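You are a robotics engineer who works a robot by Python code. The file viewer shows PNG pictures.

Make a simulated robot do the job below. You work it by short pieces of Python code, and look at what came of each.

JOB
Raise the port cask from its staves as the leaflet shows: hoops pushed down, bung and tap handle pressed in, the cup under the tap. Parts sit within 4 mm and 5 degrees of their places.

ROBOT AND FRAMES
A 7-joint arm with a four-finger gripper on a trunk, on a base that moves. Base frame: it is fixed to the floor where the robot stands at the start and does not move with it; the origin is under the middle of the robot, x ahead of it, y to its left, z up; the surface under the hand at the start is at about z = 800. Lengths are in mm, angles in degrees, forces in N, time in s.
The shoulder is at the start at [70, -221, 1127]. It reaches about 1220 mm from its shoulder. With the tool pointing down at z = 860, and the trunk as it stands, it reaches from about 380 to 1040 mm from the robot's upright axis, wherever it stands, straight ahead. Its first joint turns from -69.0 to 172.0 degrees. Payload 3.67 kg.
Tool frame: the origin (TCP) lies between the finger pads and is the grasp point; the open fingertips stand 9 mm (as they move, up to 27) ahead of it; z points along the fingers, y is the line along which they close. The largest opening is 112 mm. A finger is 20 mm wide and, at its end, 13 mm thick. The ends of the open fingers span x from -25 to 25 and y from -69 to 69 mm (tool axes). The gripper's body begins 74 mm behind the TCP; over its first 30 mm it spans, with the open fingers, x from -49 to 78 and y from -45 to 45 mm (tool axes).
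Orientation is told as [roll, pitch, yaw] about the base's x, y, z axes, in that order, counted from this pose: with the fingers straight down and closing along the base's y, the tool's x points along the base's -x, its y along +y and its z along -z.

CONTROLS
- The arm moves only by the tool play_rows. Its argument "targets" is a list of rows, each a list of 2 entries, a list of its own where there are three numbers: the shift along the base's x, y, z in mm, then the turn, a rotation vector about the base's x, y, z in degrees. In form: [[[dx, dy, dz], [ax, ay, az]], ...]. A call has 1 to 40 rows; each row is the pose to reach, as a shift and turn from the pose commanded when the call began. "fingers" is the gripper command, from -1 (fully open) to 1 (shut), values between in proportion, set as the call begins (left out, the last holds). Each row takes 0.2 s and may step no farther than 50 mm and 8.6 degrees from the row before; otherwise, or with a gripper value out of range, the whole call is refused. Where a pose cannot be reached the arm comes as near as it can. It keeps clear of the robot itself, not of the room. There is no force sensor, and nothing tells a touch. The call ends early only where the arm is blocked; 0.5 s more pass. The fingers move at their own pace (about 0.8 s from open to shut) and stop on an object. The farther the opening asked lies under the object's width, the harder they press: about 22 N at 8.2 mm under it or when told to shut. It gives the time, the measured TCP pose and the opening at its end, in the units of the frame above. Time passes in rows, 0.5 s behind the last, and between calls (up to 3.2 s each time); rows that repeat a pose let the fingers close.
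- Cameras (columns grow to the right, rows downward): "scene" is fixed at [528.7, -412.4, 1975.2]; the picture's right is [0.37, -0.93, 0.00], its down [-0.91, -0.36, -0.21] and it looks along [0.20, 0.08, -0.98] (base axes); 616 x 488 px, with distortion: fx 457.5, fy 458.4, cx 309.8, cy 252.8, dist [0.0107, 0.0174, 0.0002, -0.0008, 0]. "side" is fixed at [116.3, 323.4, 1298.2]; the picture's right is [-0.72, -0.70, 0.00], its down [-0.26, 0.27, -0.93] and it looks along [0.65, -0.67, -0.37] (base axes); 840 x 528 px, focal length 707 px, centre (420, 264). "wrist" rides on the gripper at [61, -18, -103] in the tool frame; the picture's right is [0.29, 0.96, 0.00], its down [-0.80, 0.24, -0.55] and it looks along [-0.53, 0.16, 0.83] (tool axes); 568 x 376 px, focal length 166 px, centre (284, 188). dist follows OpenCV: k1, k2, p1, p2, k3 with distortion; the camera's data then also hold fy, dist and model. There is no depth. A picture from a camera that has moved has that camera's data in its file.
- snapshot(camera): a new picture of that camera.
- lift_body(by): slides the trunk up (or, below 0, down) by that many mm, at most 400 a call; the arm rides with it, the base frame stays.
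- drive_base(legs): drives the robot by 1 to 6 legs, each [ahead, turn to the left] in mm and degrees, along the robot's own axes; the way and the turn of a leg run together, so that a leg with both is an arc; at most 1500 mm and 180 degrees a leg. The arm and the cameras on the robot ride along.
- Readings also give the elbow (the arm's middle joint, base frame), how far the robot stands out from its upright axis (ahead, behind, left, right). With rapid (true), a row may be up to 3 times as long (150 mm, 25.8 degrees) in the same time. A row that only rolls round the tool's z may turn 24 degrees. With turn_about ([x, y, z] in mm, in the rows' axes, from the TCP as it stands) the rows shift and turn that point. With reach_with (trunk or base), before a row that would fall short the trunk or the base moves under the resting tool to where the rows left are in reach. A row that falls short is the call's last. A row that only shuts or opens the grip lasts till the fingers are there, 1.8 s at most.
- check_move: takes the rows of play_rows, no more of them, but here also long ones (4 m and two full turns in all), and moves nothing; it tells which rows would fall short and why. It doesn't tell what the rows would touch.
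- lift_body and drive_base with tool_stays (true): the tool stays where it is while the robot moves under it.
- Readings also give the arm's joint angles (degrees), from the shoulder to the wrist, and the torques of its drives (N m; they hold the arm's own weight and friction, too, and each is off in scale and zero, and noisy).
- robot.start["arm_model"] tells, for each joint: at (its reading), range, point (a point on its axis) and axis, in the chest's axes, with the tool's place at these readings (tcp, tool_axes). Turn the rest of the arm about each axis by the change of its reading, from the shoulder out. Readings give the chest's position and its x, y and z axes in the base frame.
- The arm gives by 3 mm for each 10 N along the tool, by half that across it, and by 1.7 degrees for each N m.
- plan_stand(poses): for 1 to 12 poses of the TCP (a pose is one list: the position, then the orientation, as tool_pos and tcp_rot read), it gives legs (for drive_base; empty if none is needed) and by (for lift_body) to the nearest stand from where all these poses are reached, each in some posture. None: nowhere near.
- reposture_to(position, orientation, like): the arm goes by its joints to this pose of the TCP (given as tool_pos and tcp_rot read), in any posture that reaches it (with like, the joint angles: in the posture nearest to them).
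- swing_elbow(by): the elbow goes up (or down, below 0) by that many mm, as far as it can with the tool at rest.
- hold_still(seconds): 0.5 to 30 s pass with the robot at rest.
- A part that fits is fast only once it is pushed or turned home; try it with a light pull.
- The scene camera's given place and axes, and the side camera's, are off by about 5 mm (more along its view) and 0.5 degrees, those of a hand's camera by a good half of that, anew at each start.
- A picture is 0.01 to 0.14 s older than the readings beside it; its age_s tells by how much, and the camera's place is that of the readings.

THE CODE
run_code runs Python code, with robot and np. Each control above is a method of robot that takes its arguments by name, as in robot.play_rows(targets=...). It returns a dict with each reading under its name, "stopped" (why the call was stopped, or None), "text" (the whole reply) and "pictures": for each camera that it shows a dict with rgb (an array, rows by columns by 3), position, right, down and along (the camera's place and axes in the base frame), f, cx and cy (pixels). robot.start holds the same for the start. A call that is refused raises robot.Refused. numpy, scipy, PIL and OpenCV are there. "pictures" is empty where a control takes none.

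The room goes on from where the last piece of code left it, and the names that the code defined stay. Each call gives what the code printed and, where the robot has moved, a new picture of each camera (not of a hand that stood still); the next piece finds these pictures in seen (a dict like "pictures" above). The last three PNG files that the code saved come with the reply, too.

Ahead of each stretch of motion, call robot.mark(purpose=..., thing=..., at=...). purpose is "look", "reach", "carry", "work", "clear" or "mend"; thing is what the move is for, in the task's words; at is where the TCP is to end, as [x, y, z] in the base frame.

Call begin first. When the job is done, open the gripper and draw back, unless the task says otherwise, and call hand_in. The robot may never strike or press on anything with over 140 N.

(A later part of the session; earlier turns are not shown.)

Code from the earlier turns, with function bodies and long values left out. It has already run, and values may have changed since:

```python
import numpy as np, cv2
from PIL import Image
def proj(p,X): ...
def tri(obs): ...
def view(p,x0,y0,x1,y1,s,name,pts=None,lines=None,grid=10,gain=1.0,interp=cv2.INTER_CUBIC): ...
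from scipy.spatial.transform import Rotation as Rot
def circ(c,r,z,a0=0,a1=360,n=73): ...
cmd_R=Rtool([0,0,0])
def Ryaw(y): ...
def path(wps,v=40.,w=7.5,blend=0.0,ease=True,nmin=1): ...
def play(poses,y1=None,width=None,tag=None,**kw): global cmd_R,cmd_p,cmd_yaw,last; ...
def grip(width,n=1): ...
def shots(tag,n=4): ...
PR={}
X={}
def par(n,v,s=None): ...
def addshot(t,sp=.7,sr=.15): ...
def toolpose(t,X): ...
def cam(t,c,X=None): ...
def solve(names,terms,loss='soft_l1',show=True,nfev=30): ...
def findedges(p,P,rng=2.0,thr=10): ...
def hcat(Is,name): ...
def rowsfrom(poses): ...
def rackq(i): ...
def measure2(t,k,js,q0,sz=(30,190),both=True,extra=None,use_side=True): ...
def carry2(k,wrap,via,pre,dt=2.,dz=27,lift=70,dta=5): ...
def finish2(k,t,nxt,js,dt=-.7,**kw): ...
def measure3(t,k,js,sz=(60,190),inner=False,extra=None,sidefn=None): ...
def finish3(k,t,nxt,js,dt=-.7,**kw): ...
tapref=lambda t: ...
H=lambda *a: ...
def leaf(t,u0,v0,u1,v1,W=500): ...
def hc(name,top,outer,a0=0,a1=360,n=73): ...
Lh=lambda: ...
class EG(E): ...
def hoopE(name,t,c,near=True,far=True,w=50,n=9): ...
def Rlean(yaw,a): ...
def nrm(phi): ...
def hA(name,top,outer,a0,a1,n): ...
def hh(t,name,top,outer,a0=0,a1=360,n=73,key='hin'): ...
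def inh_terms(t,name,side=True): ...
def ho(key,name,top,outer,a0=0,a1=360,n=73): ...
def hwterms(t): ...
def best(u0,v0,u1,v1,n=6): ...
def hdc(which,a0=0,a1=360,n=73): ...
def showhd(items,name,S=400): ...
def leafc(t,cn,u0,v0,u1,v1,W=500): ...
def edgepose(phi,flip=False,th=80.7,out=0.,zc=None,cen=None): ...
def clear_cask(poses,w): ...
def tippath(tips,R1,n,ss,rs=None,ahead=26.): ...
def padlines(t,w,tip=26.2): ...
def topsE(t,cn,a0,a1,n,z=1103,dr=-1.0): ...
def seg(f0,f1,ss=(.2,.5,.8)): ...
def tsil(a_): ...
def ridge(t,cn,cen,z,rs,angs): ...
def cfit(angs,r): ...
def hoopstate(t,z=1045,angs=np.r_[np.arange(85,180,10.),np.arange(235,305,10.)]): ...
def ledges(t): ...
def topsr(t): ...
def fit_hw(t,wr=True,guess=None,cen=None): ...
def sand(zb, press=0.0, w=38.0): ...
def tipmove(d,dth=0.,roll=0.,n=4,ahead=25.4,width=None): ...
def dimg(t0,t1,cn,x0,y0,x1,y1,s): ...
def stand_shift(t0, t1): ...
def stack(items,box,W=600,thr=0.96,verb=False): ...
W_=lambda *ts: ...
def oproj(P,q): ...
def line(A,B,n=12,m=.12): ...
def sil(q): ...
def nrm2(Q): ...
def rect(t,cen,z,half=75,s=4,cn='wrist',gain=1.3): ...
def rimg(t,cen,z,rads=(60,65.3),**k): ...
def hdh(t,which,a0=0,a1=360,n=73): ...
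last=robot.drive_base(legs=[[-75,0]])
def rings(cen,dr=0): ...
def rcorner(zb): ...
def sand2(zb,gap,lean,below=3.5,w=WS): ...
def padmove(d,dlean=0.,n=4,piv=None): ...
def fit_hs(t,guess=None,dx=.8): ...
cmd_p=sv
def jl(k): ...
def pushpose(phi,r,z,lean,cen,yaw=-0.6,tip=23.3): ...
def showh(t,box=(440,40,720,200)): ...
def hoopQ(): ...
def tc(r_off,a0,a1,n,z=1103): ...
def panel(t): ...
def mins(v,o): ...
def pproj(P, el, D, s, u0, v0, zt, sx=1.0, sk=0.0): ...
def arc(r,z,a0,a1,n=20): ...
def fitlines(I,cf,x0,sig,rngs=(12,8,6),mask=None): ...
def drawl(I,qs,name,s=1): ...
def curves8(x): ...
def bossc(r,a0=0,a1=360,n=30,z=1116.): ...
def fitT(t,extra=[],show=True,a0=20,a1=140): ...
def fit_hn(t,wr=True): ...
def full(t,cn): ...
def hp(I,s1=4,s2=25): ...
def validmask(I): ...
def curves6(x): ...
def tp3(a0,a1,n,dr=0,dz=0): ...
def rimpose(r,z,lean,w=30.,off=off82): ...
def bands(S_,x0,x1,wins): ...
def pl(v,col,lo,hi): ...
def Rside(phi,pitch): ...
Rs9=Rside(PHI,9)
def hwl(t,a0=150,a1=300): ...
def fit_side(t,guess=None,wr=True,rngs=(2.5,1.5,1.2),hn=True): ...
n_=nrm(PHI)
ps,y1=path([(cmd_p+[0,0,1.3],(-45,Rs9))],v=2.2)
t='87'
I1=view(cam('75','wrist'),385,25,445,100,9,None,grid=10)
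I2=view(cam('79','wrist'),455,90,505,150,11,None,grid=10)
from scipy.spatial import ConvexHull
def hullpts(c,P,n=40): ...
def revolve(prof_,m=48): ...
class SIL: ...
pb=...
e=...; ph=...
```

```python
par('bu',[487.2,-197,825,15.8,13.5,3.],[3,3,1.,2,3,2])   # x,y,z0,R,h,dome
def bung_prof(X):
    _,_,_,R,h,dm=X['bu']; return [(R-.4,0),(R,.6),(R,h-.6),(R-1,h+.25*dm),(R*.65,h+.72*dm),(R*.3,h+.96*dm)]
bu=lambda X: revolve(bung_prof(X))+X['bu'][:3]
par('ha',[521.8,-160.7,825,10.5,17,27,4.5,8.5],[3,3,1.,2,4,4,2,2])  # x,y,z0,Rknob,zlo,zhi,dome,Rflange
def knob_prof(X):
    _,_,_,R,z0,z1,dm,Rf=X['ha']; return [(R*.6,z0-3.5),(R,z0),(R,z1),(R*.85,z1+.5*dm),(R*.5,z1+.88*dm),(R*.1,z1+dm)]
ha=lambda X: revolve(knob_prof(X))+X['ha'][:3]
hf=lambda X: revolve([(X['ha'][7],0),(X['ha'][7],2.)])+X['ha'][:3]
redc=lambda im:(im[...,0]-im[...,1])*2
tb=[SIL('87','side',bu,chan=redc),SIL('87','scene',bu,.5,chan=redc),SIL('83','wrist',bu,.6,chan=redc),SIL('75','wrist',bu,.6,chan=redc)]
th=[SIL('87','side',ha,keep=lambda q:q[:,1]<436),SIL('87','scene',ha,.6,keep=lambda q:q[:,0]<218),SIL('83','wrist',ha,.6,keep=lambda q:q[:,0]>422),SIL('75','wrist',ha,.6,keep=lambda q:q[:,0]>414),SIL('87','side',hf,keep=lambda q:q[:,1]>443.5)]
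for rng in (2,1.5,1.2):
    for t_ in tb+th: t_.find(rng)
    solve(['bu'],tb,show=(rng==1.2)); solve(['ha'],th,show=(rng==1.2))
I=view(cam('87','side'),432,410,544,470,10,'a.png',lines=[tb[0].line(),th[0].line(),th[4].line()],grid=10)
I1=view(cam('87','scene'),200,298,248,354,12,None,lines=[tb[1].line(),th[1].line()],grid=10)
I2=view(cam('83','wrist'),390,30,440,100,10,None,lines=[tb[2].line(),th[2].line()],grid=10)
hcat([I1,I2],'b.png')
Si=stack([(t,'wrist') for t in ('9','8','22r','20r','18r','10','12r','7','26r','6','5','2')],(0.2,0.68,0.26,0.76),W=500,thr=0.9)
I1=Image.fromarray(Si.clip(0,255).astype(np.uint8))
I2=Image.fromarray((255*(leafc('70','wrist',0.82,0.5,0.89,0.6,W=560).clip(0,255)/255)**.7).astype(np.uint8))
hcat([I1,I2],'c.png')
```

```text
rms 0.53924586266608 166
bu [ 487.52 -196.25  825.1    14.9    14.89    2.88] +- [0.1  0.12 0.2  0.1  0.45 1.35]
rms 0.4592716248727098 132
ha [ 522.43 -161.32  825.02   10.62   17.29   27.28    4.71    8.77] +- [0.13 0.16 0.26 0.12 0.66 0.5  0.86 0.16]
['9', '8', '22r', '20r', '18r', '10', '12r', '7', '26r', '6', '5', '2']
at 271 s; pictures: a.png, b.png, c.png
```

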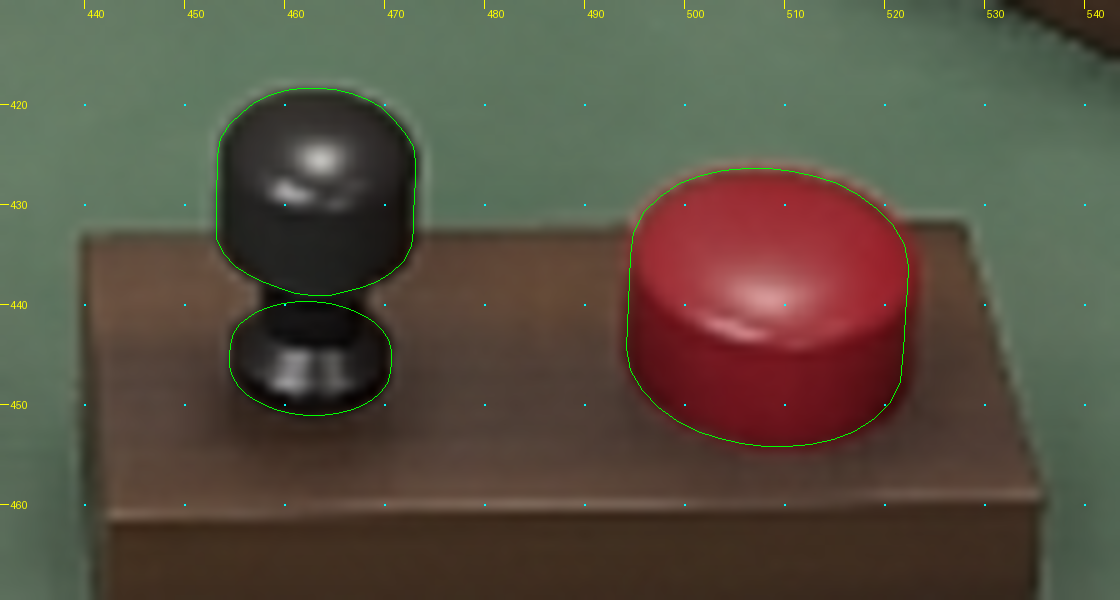

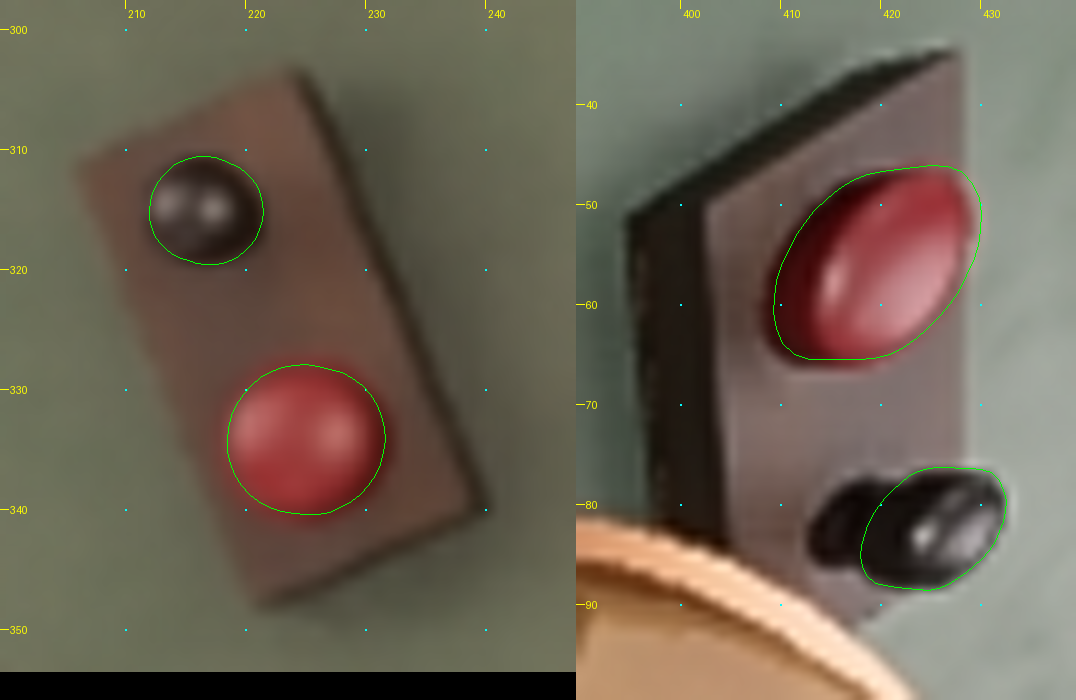

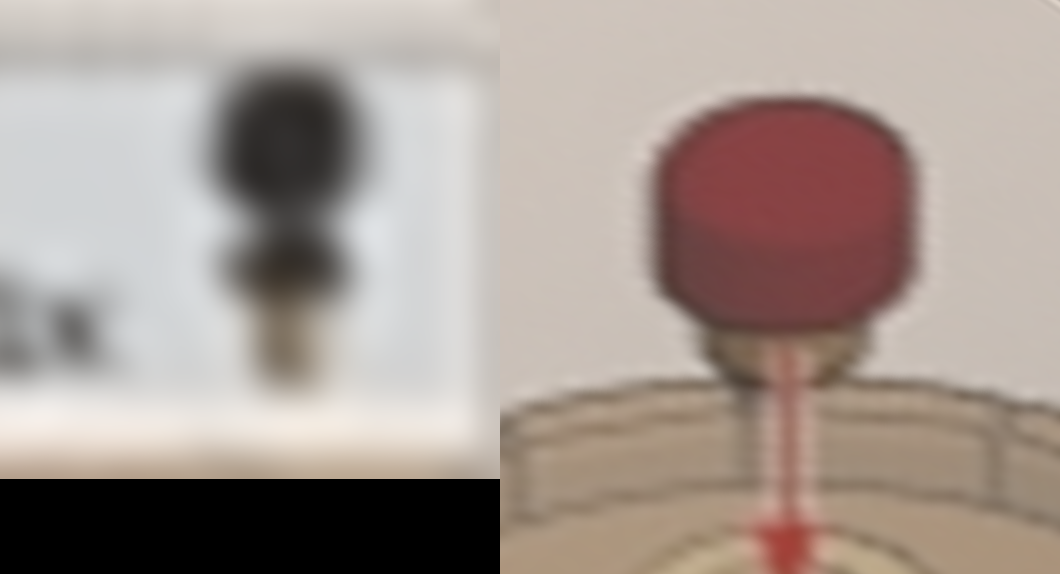

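```python
YB=25; RB=Ryaw(YB)
offb=np.array([-1.5,-2.5,2.5])
pH=np.array([487.4,-196.6,895.])-offb
tips=[[560,-490,1044],[515,-455,1030],[490,-380,1005],[484,-280,945],[487.5,-210,890],pH+RB[:,2]*26]
ps=tippath(tips,RB,19,[.12,.3,.5,.7,.88,1],([0,.05,.85,1],[0,.02,.98,1]))
print(clear_cask(ps,42))
prev=(cmd_p,cmd_R)
for p,R in ps:
    print(p.round(0),np.linalg.norm(p-prev[0]).round(0),np.degrees(Rot.from_matrix(R@prev[1].T).magnitude()).round(1),'wrist',(p-221*R[:,2]).round(0),'cam',(p+R@[80,-25,-105]).round(0)); prev=(p,R)
print(robot.check_move(targets=rowsfrom(ps))['text'])
```

```text
[ 30.  42.  45.  45.  44.  45.  47.  51.  52.  52.  55.  47.  49.  59.  78.  99. 112. 120. 126.]
[ 559. -500. 1049.] 21.0 2.4 wrist [ 409. -657. 1090.] cam [ 427. -523. 1042.]
[ 547. -509. 1051.] 15.0 6.5 wrist [ 408. -670. 1109.] cam [ 417. -540. 1049.]
[ 535. -507. 1052.] 13.0 6.5 wrist [ 407. -670. 1127.] cam [ 407. -547. 1055.]
[ 522. -497. 1050.] 16.0 6.5 wrist [ 405. -661. 1142.] cam [ 396. -545. 1059.]
[ 510. -484. 1047.] 18.0 6.5 wrist [ 405. -645. 1156.] cam [ 388. -537. 1063.]
[ 501. -469. 1043.] 17.0 6.5 wrist [ 409. -626. 1169.] cam [ 383. -529. 1067.]
[ 495. -451. 1040.] 19.0 6.5 wrist [ 414. -601. 1181.] cam [ 381. -516. 1071.]
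[ 489. -430. 1035.] 23.0 6.5 wrist [ 420. -570. 1191.] cam [ 380. -498. 1074.]
[ 485. -407. 1029.] 24.0 6.5 wrist [ 427. -536. 1199.] cam [ 381. -477. 1077.]
[ 483. -382. 1021.] 26.0 6.5 wrist [ 436. -498. 1203.] cam [ 385. -454. 1077.]
[ 482. -353. 1008.] 31.0 6.5 wrist [ 445. -455. 1200.] cam [ 389. -426. 1072.]
[ 482. -323.  991.] 34.0 6.5 wrist [ 453. -409. 1193.] cam [ 394. -396. 1063.]
[ 482. -295.  975.] 33.0 6.5 wrist [ 462. -363. 1184.] cam [ 400. -366. 1055.]
[ 483. -269.  959.] 30.0 6.5 wrist [ 470. -318. 1174.] cam [ 407. -337. 1047.]
[ 485. -243.  942.] 31.0 6.5 wrist [ 478. -273. 1161.] cam [ 415. -307. 1037.]
[ 487. -221.  926.] 28.0 6.5 wrist [ 485. -230. 1147.] cam [ 422. -280. 1028.]
[ 488. -208.  913.] 19.0 1.6 wrist [ 487. -212. 1134.] cam [ 424. -265. 1016.]
[ 488. -199.  902.] 14.0 0.7 wrist [ 488. -201. 1123.] cam [ 426. -256. 1006.]
[ 489. -194.  892.] 10.0 0.7 wrist [ 489. -194. 1114.] cam [ 427. -251.  998.]
every row is in reach
at 271 s; pictures: scene, wrist, side
```

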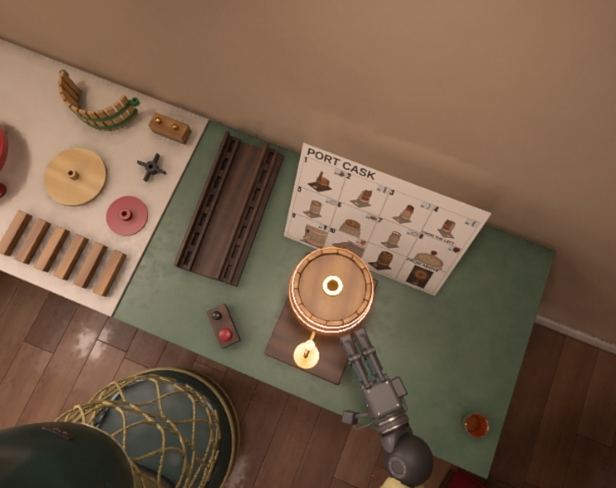

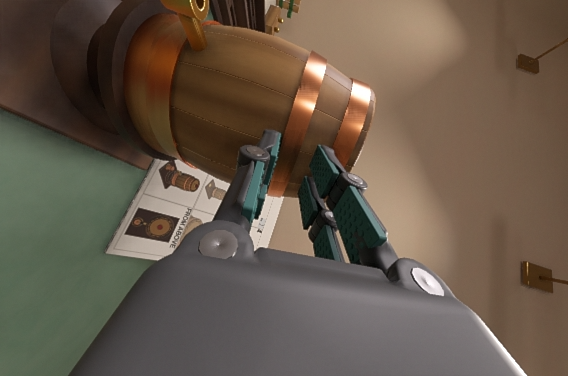

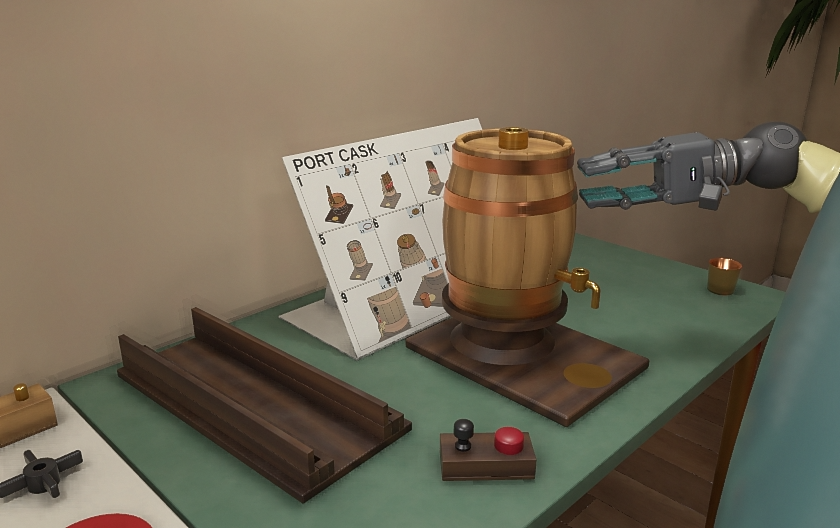

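```python
robot.mark(purpose='reach',thing='bung',at=[487.4,-196.6,854.])
play(ps,YB,width=42)
shots('88'); addshot('88',2,.2); t='88'
tb=[SIL('87','side',bu),SIL('87','scene',bu,.6,chan=redc),SIL(t,'wrist',bu,.5)]
I1=view(cam(t,'wrist'),200,60,400,240,5.5,'a.png',lines=[circ(X['bu'][:2],15.5,840),circ(X['bu'][:2],15.5,825),circ(X['ha'][:2],10.6,852)]+padlines(t,42,26.5),grid=20)
I3=view(cam(t,'side'),420,340,600,490,6,'c.png',lines=padlines(t,42,26.5),grid=20)
```

```text
t=274.9 cmd [ 488.9 -194.1  892.5] err [-3.3 -3.   1.5] rot err [ 0.08 -0.18 -0.2 ] w 41.6 j [123.4, 54.3, 50.7, 139.4, -85.8, -68.7, 53.0]
at 275 s; pictures: scene, wrist, side, a.png, c.png
```

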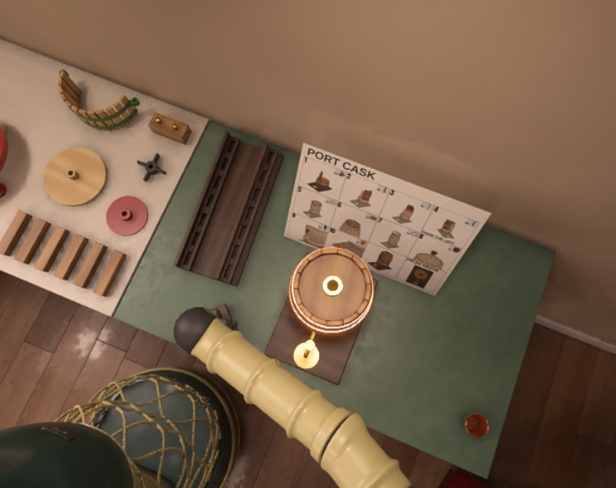

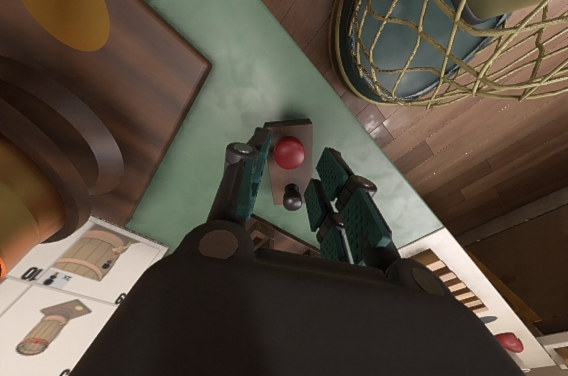

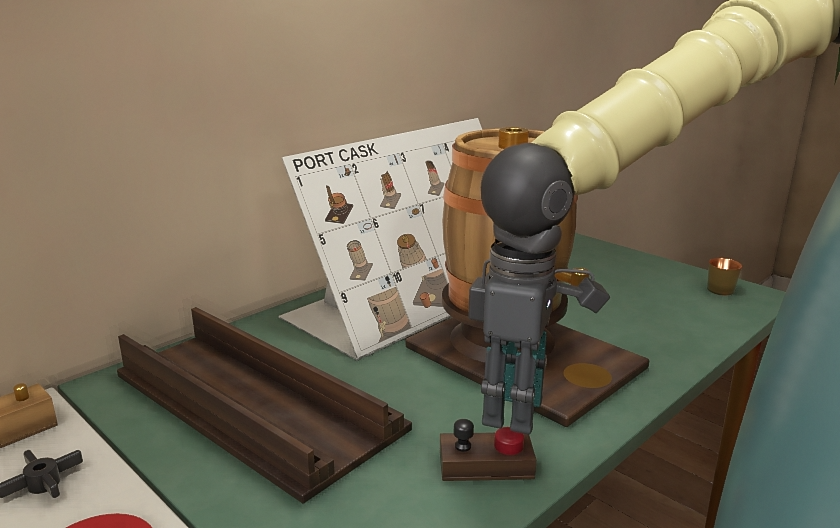

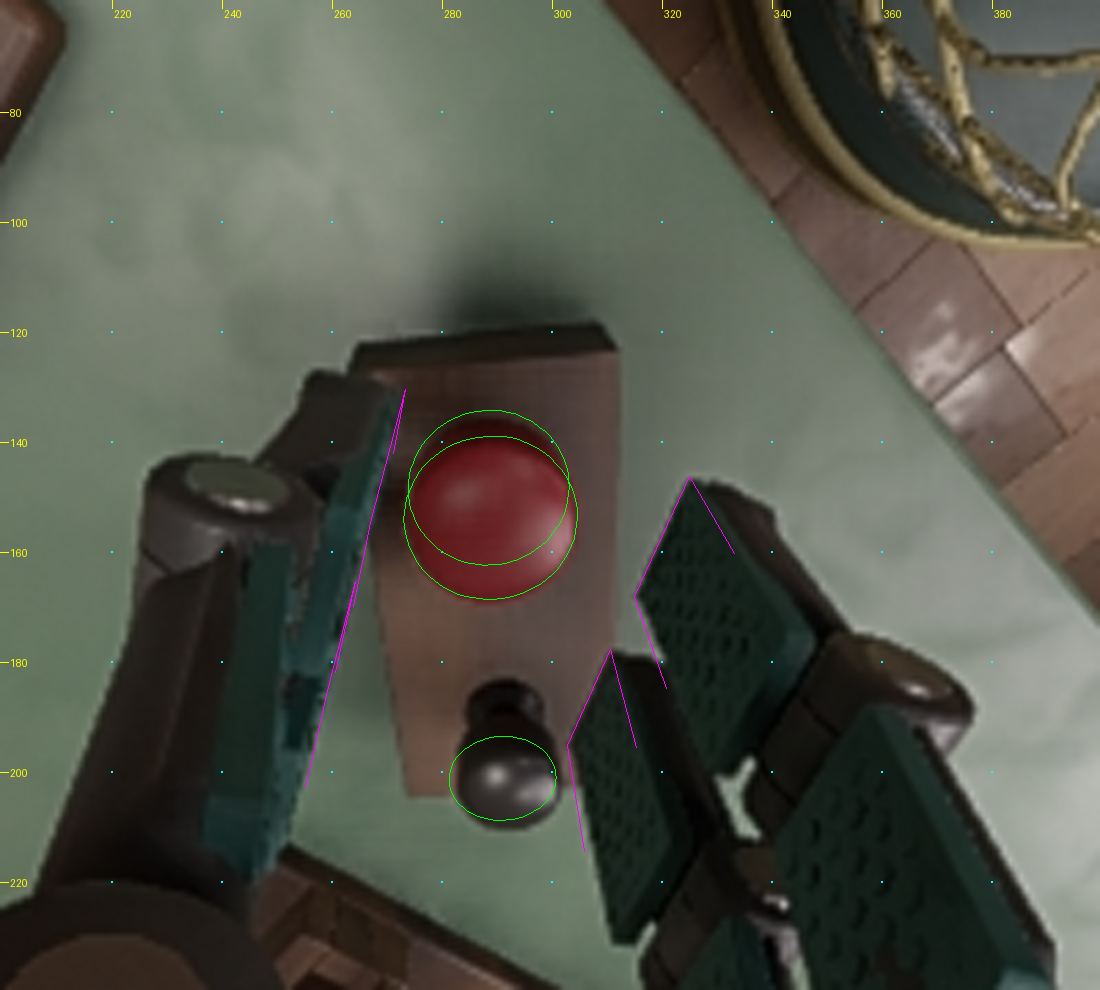

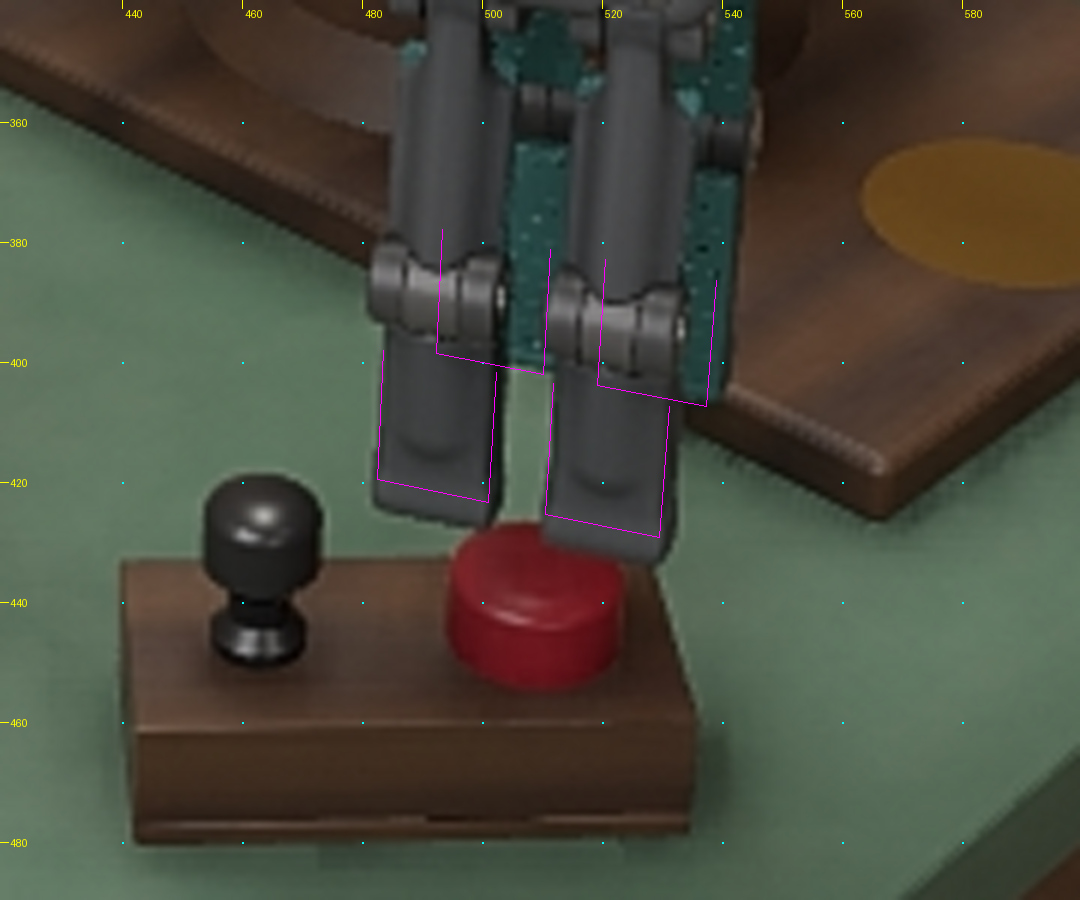

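```python
t='88'
PR['bu']=(X['bu'].copy(),np.array([.7,.7,.4,1,1,1])); PR['ha']=(X['ha'].copy(),np.array([.5,.5,.3,.3,1,1,1,.3]))
par('T88',[0]*6,[1.5,1.5,.8,.12,.12,.15])
tb=[SIL('87','side',bu,.5),SIL('87','scene',bu,.8,chan=redc),SIL(t,'wrist',bu,.5),SIL(t,'wrist',ha,.5,keep=lambda q:(q[:,1]>194)),SIL('87','side',ha,keep=lambda q:q[:,1]<436)]
for rng in (2,1.5,1.2):
    for t_ in tb: t_.find(rng)
    solve(['bu','ha','T88'],tb,show=(rng==1.2))
tp,tR=toolpose(t,X); off88=tp-cmd_p; print(tp,off88)
I1=view(cam(t,'wrist'),250,110,330,220,9,'a.png',lines=[tb[2].line(),tb[3].line()],grid=20)
tg=np.array([*X['bu'][:2],X['bu'][2]+2.5+26.4])
print(tg, tg-tp)
if np.abs((tg-tp)[:2]).max()<5:
    ps,y1=path([(tg-off88+[0,0,20],YB),(tg-off88,YB)],v=14)
    play(ps,y1)
    grip(0)
    shots('89'); addshot('89',1.5,.2); t='89'
    I1=view(cam(t,'wrist'),220,90,380,240,6.5,'b.png',lines=[circ(X['bu'][:2],15.5,840),circ(X['bu'][:2],15.5,825),circ(X['ha'][:2],10.6,852)]+padlines(t,last['width'],26.4),grid=20)
    I3=view(cam(t,'side'),420,380,560,490,7,'c.png',lines=padlines(t,last['width'],26.4),grid=20)
```

```text
rms 0.4825901240383466 196
bu [ 487.36 -196.68  825.01   15.42   14.56    2.69] +- [0.18 0.22 0.24 0.1  0.38 0.88]
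ha [ 521.69 -160.65  825.09   10.54   17.47   27.86    4.87    8.77] +- [0.2  0.22 0.28 0.1  0.59 0.45 0.65 0.3 ]
T88 [-1.07 -1.06  0.13 -0.01  0.01 -0.08] +- [0.28 0.35 0.5  0.12 0.12 0.14]
[ 486.   -197.51  893.77] [-2.9  -3.41  1.27]
[ 487.36 -196.68  853.91] [  1.36   0.83 -39.87]
t=276.0 cmd [ 490.3 -193.3  852.6] err [-1.6 -3.4  1.4] rot err [ 0.08 -0.18 -0.2 ] w 41.6 j [119.7, 53.1, 48.7, 138.7, -90.8, -66.0, 54.7]
t=276.9 cmd [ 490.3 -193.3  852.6] err [-1.8 -3.3  1.5] rot err [ 0.22 -0.23 -0.2 ] w 30.0 j [119.5, 53.4, 49.1, 138.8, -90.7, -66.3, 54.6]
at 277 s; pictures: scene, wrist, side, a.png, b.png, c.png
```

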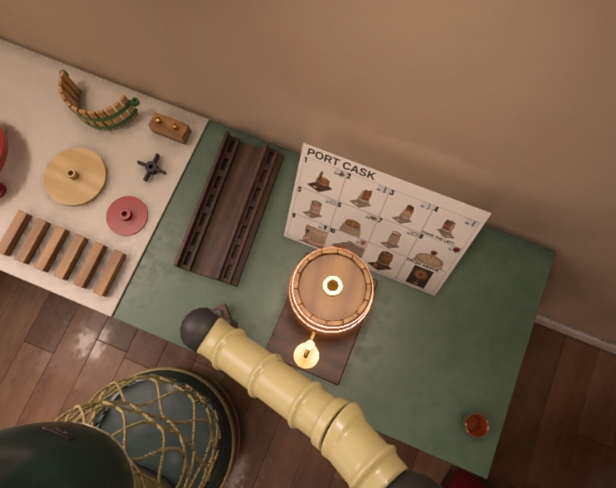

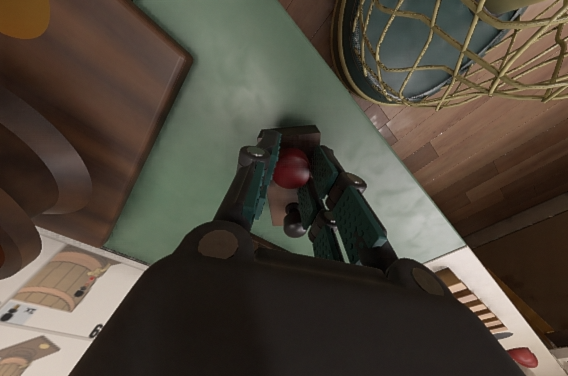

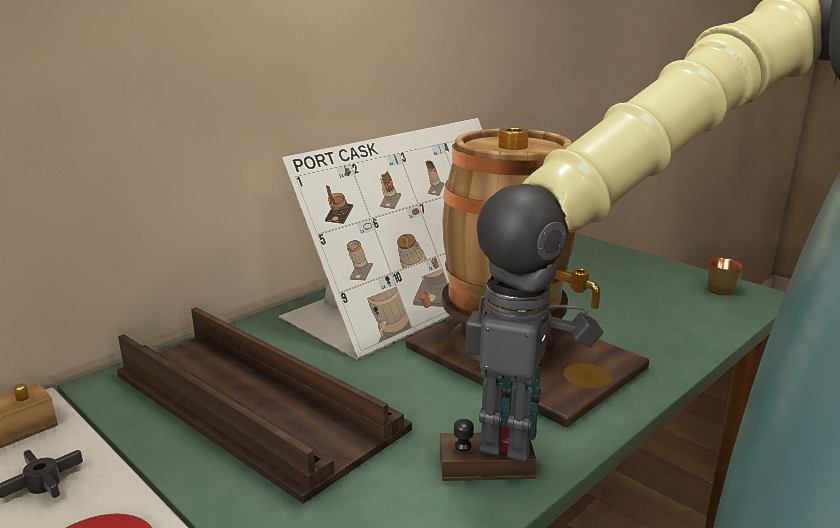

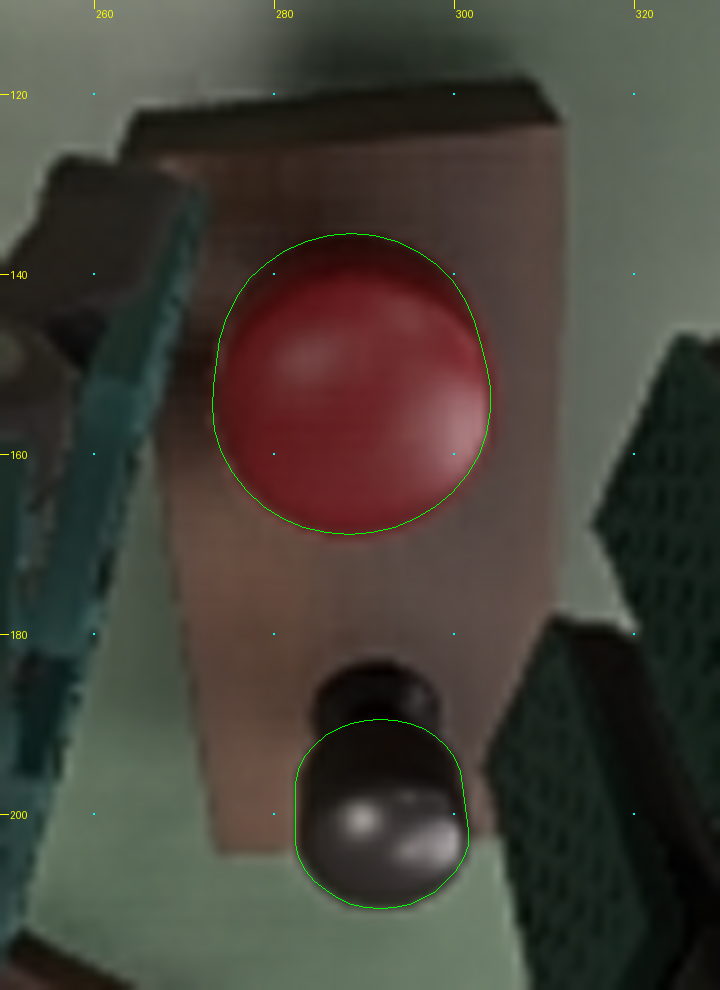

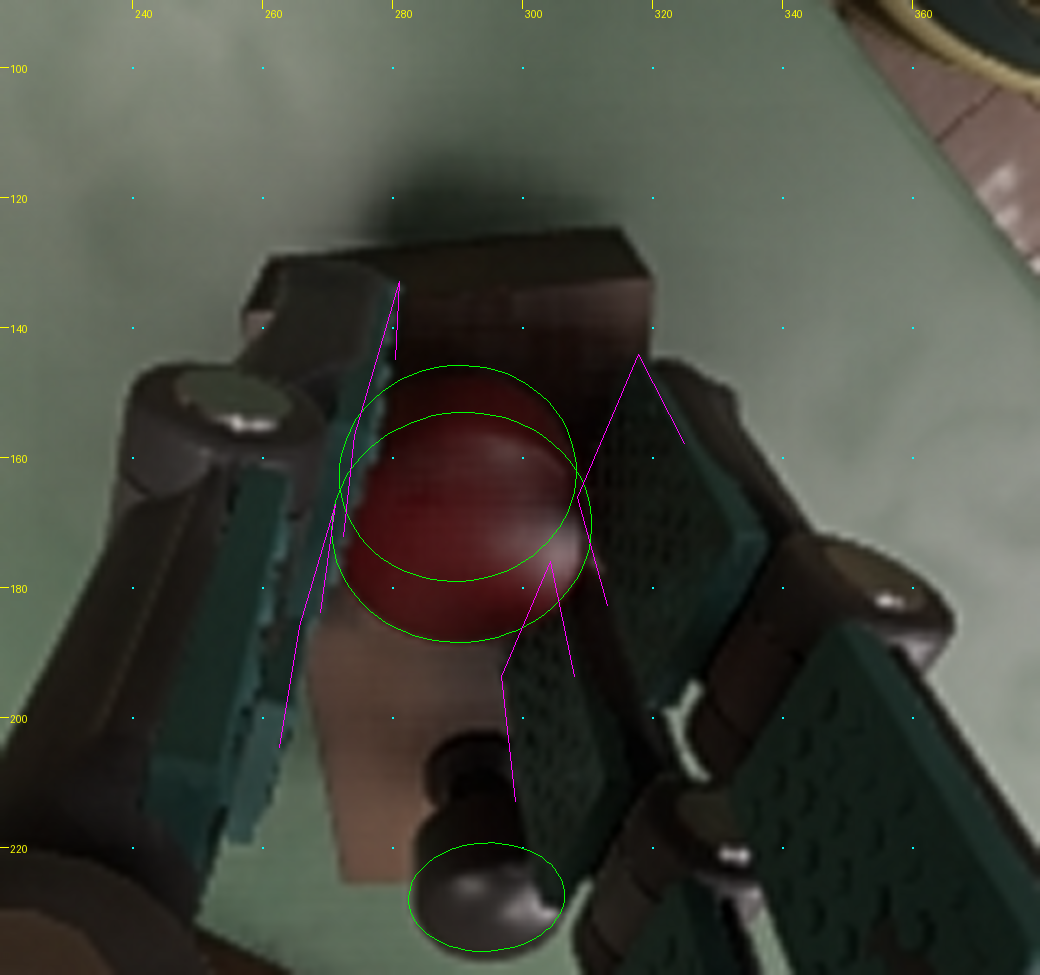

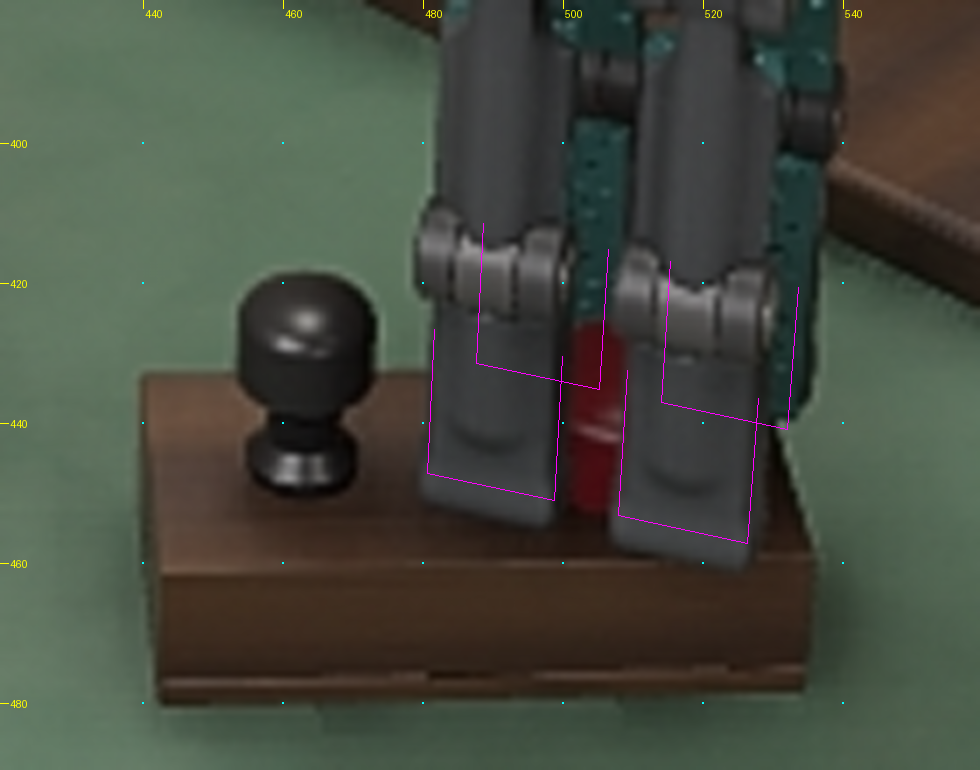

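```python
robot.mark(purpose='carry',thing='bung',at=[656.5,-400.1,1145.])
p0=cmd_p.copy()
play([(p0+[0,0,dz],RB) for dz in (5,14,28,42,50)],YB)
shots('90'); addshot('90',1.5,.2); t='90'
I1=view(cam(t,'wrist'),220,90,380,240,6.5,'b.png',grid=20,gain=1.4)
I3=view(cam(t,'side'),420,370,560,490,8,'c.png',grid=20)
```

```text
t=278.3 cmd [ 490.3 -193.3  902.6] err [-3.9 -3.5  2.3] rot err [ 0.22 -0.23 -0.2 ] w 30.0 j [123.8, 54.7, 51.9, 139.2, -84.5, -69.6, 52.4]
at 278 s; pictures: scene, wrist, side, b.png, c.png
```

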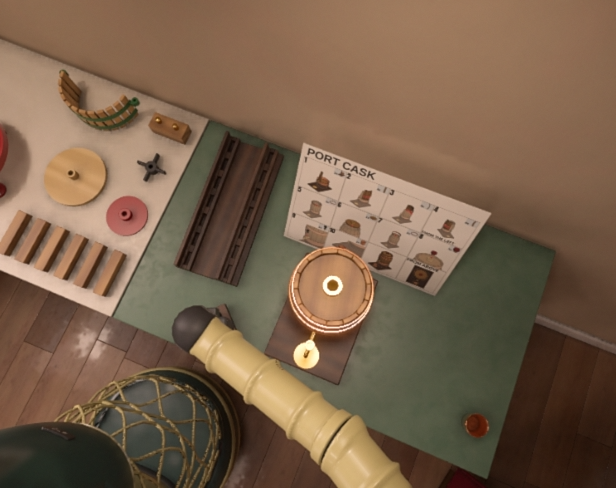

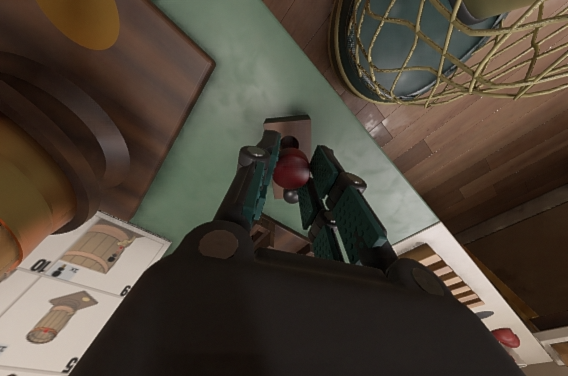

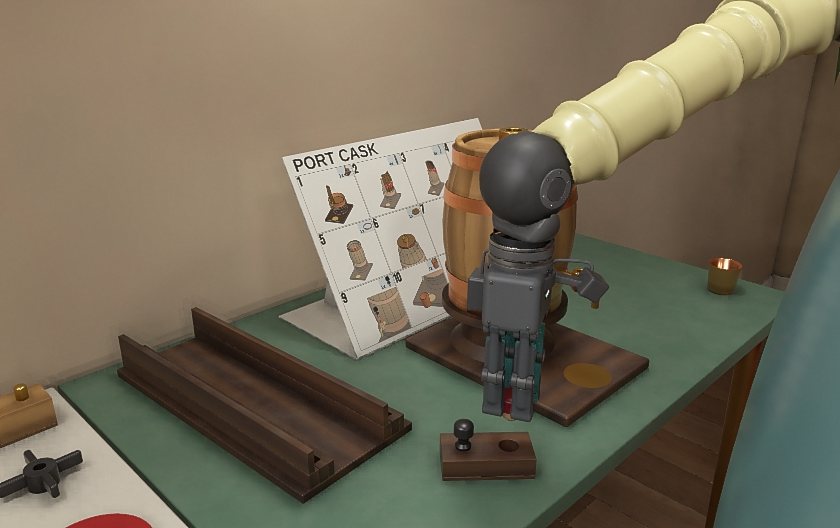

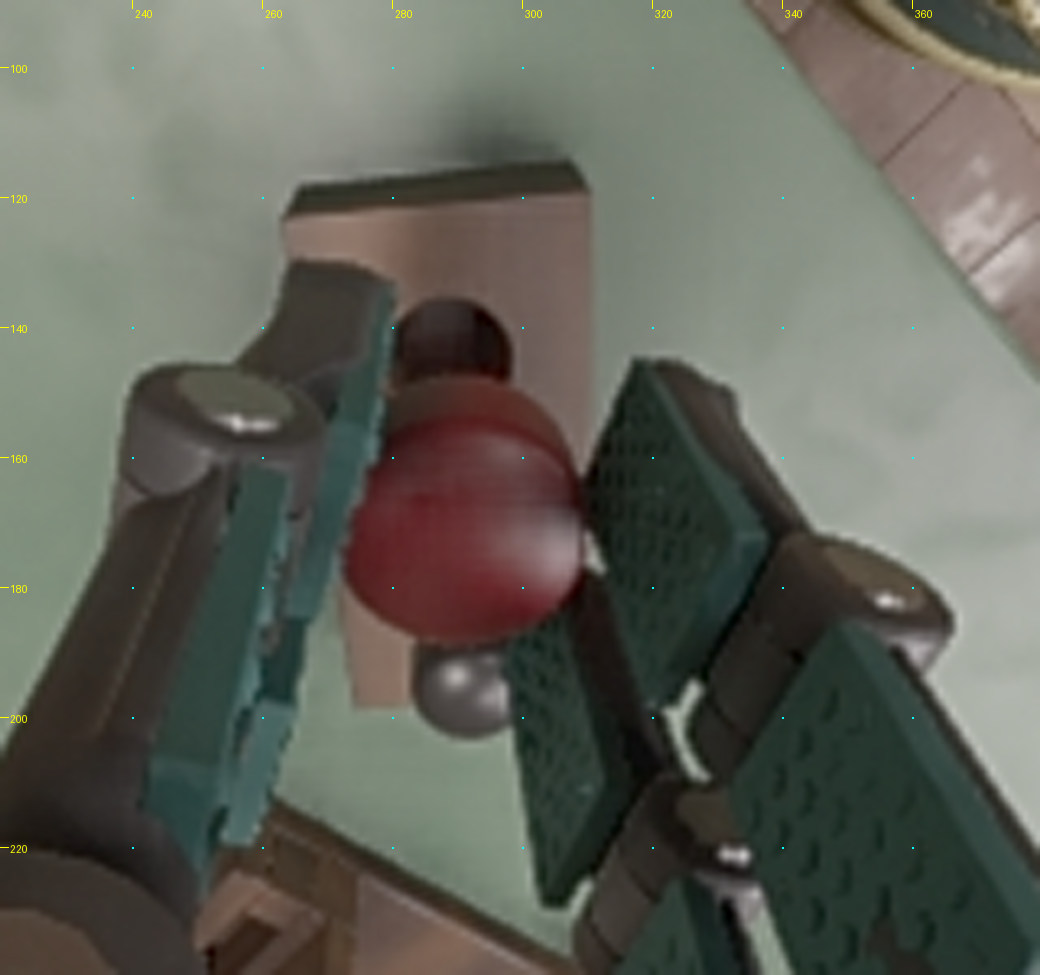

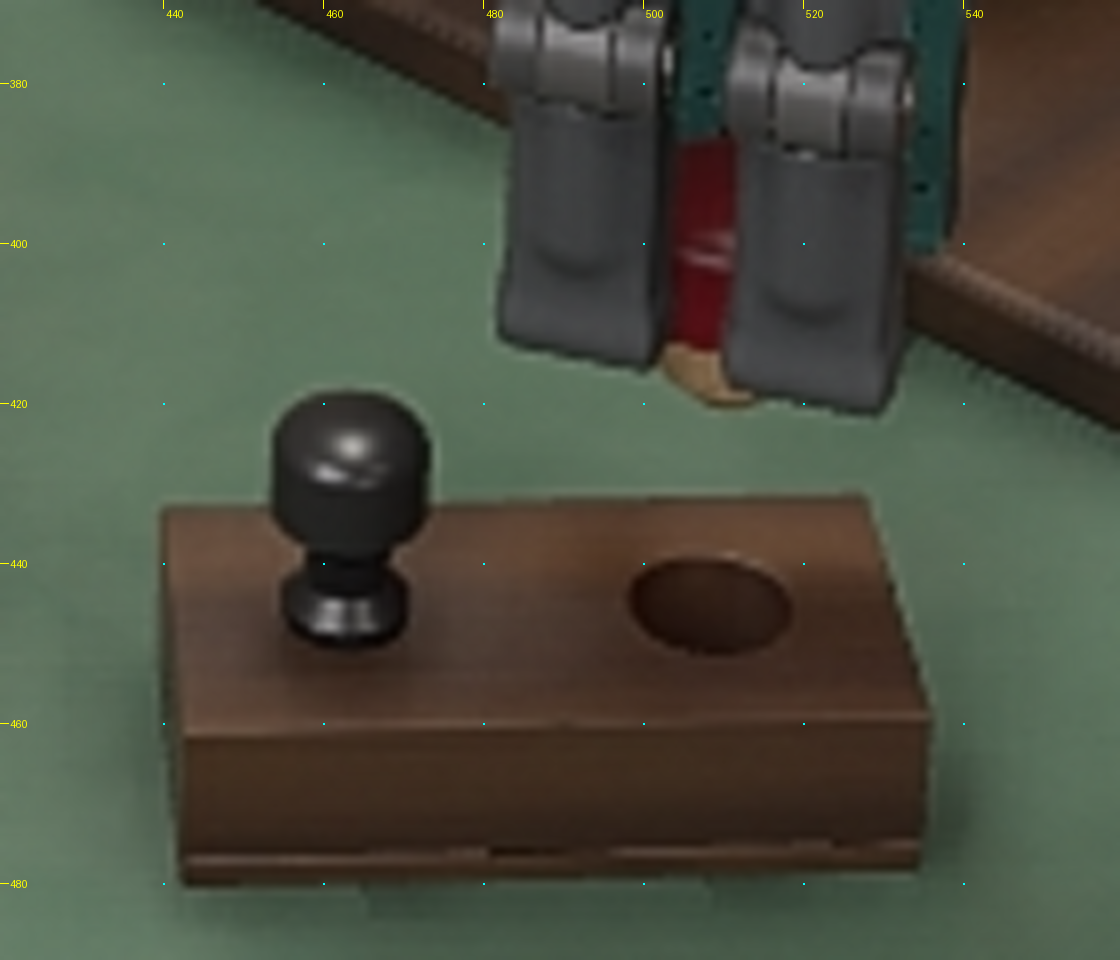

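```python
offc=np.array([-1.5,-2.7,2.0])
tg=np.array([656.5,-400.1,1171.])
ps,y1=path([([505,-215,1060],18),([560,-285,1180],8),([640,-380,1192],1),(tg-offc,0)],v=38,blend=0.9)
print(clear_cask([(p+[0,0,-17],R) for p,R in ps],30)); print(np.array([p for p,R in ps]).round(0)[-7:])
print(robot.check_move(targets=rowsfrom(ps))['text'])
play(ps,y1)
shots('91'); addshot('91',2,.2); t='91'
I1=view(cam(t,'wrist'),200,70,400,240,5.5,'a.png',lines=[(tc(0,0,360,73)(X),(255,0,255)),(bossc(10.8)(X),(255,0,255)),(bossc(19.2)(X),(255,0,255))],grid=20)
I3=view(cam(t,'side'),470,70,560,160,11,'c.png',lines=[(bossc(10.8)(X),(255,0,255))],grid=10)
```

```text
[121. 115. 112. 113. 106.  96.  86.  70.  52.  41.  39.  42.  43.  32.  23.]
[[ 554. -277. 1165.]
 [ 571. -297. 1181.]
 [ 592. -323. 1185.]
 [ 614. -349. 1188.]
 [ 635. -374. 1189.]
 [ 651. -390. 1178.]
 [ 658. -397. 1169.]]
every row is in reach
t=281.6 cmd [ 658.  -397.4 1169. ] err [-2.3 -2.   2.1] rot err [ 0.1 -0.1 -0.2] w 30.0 j [140.8, 61.5, 56.1, 104.8, -65.5, -96.2, 37.9]
at 282 s; pictures: scene, wrist, side, a.png, c.png
```

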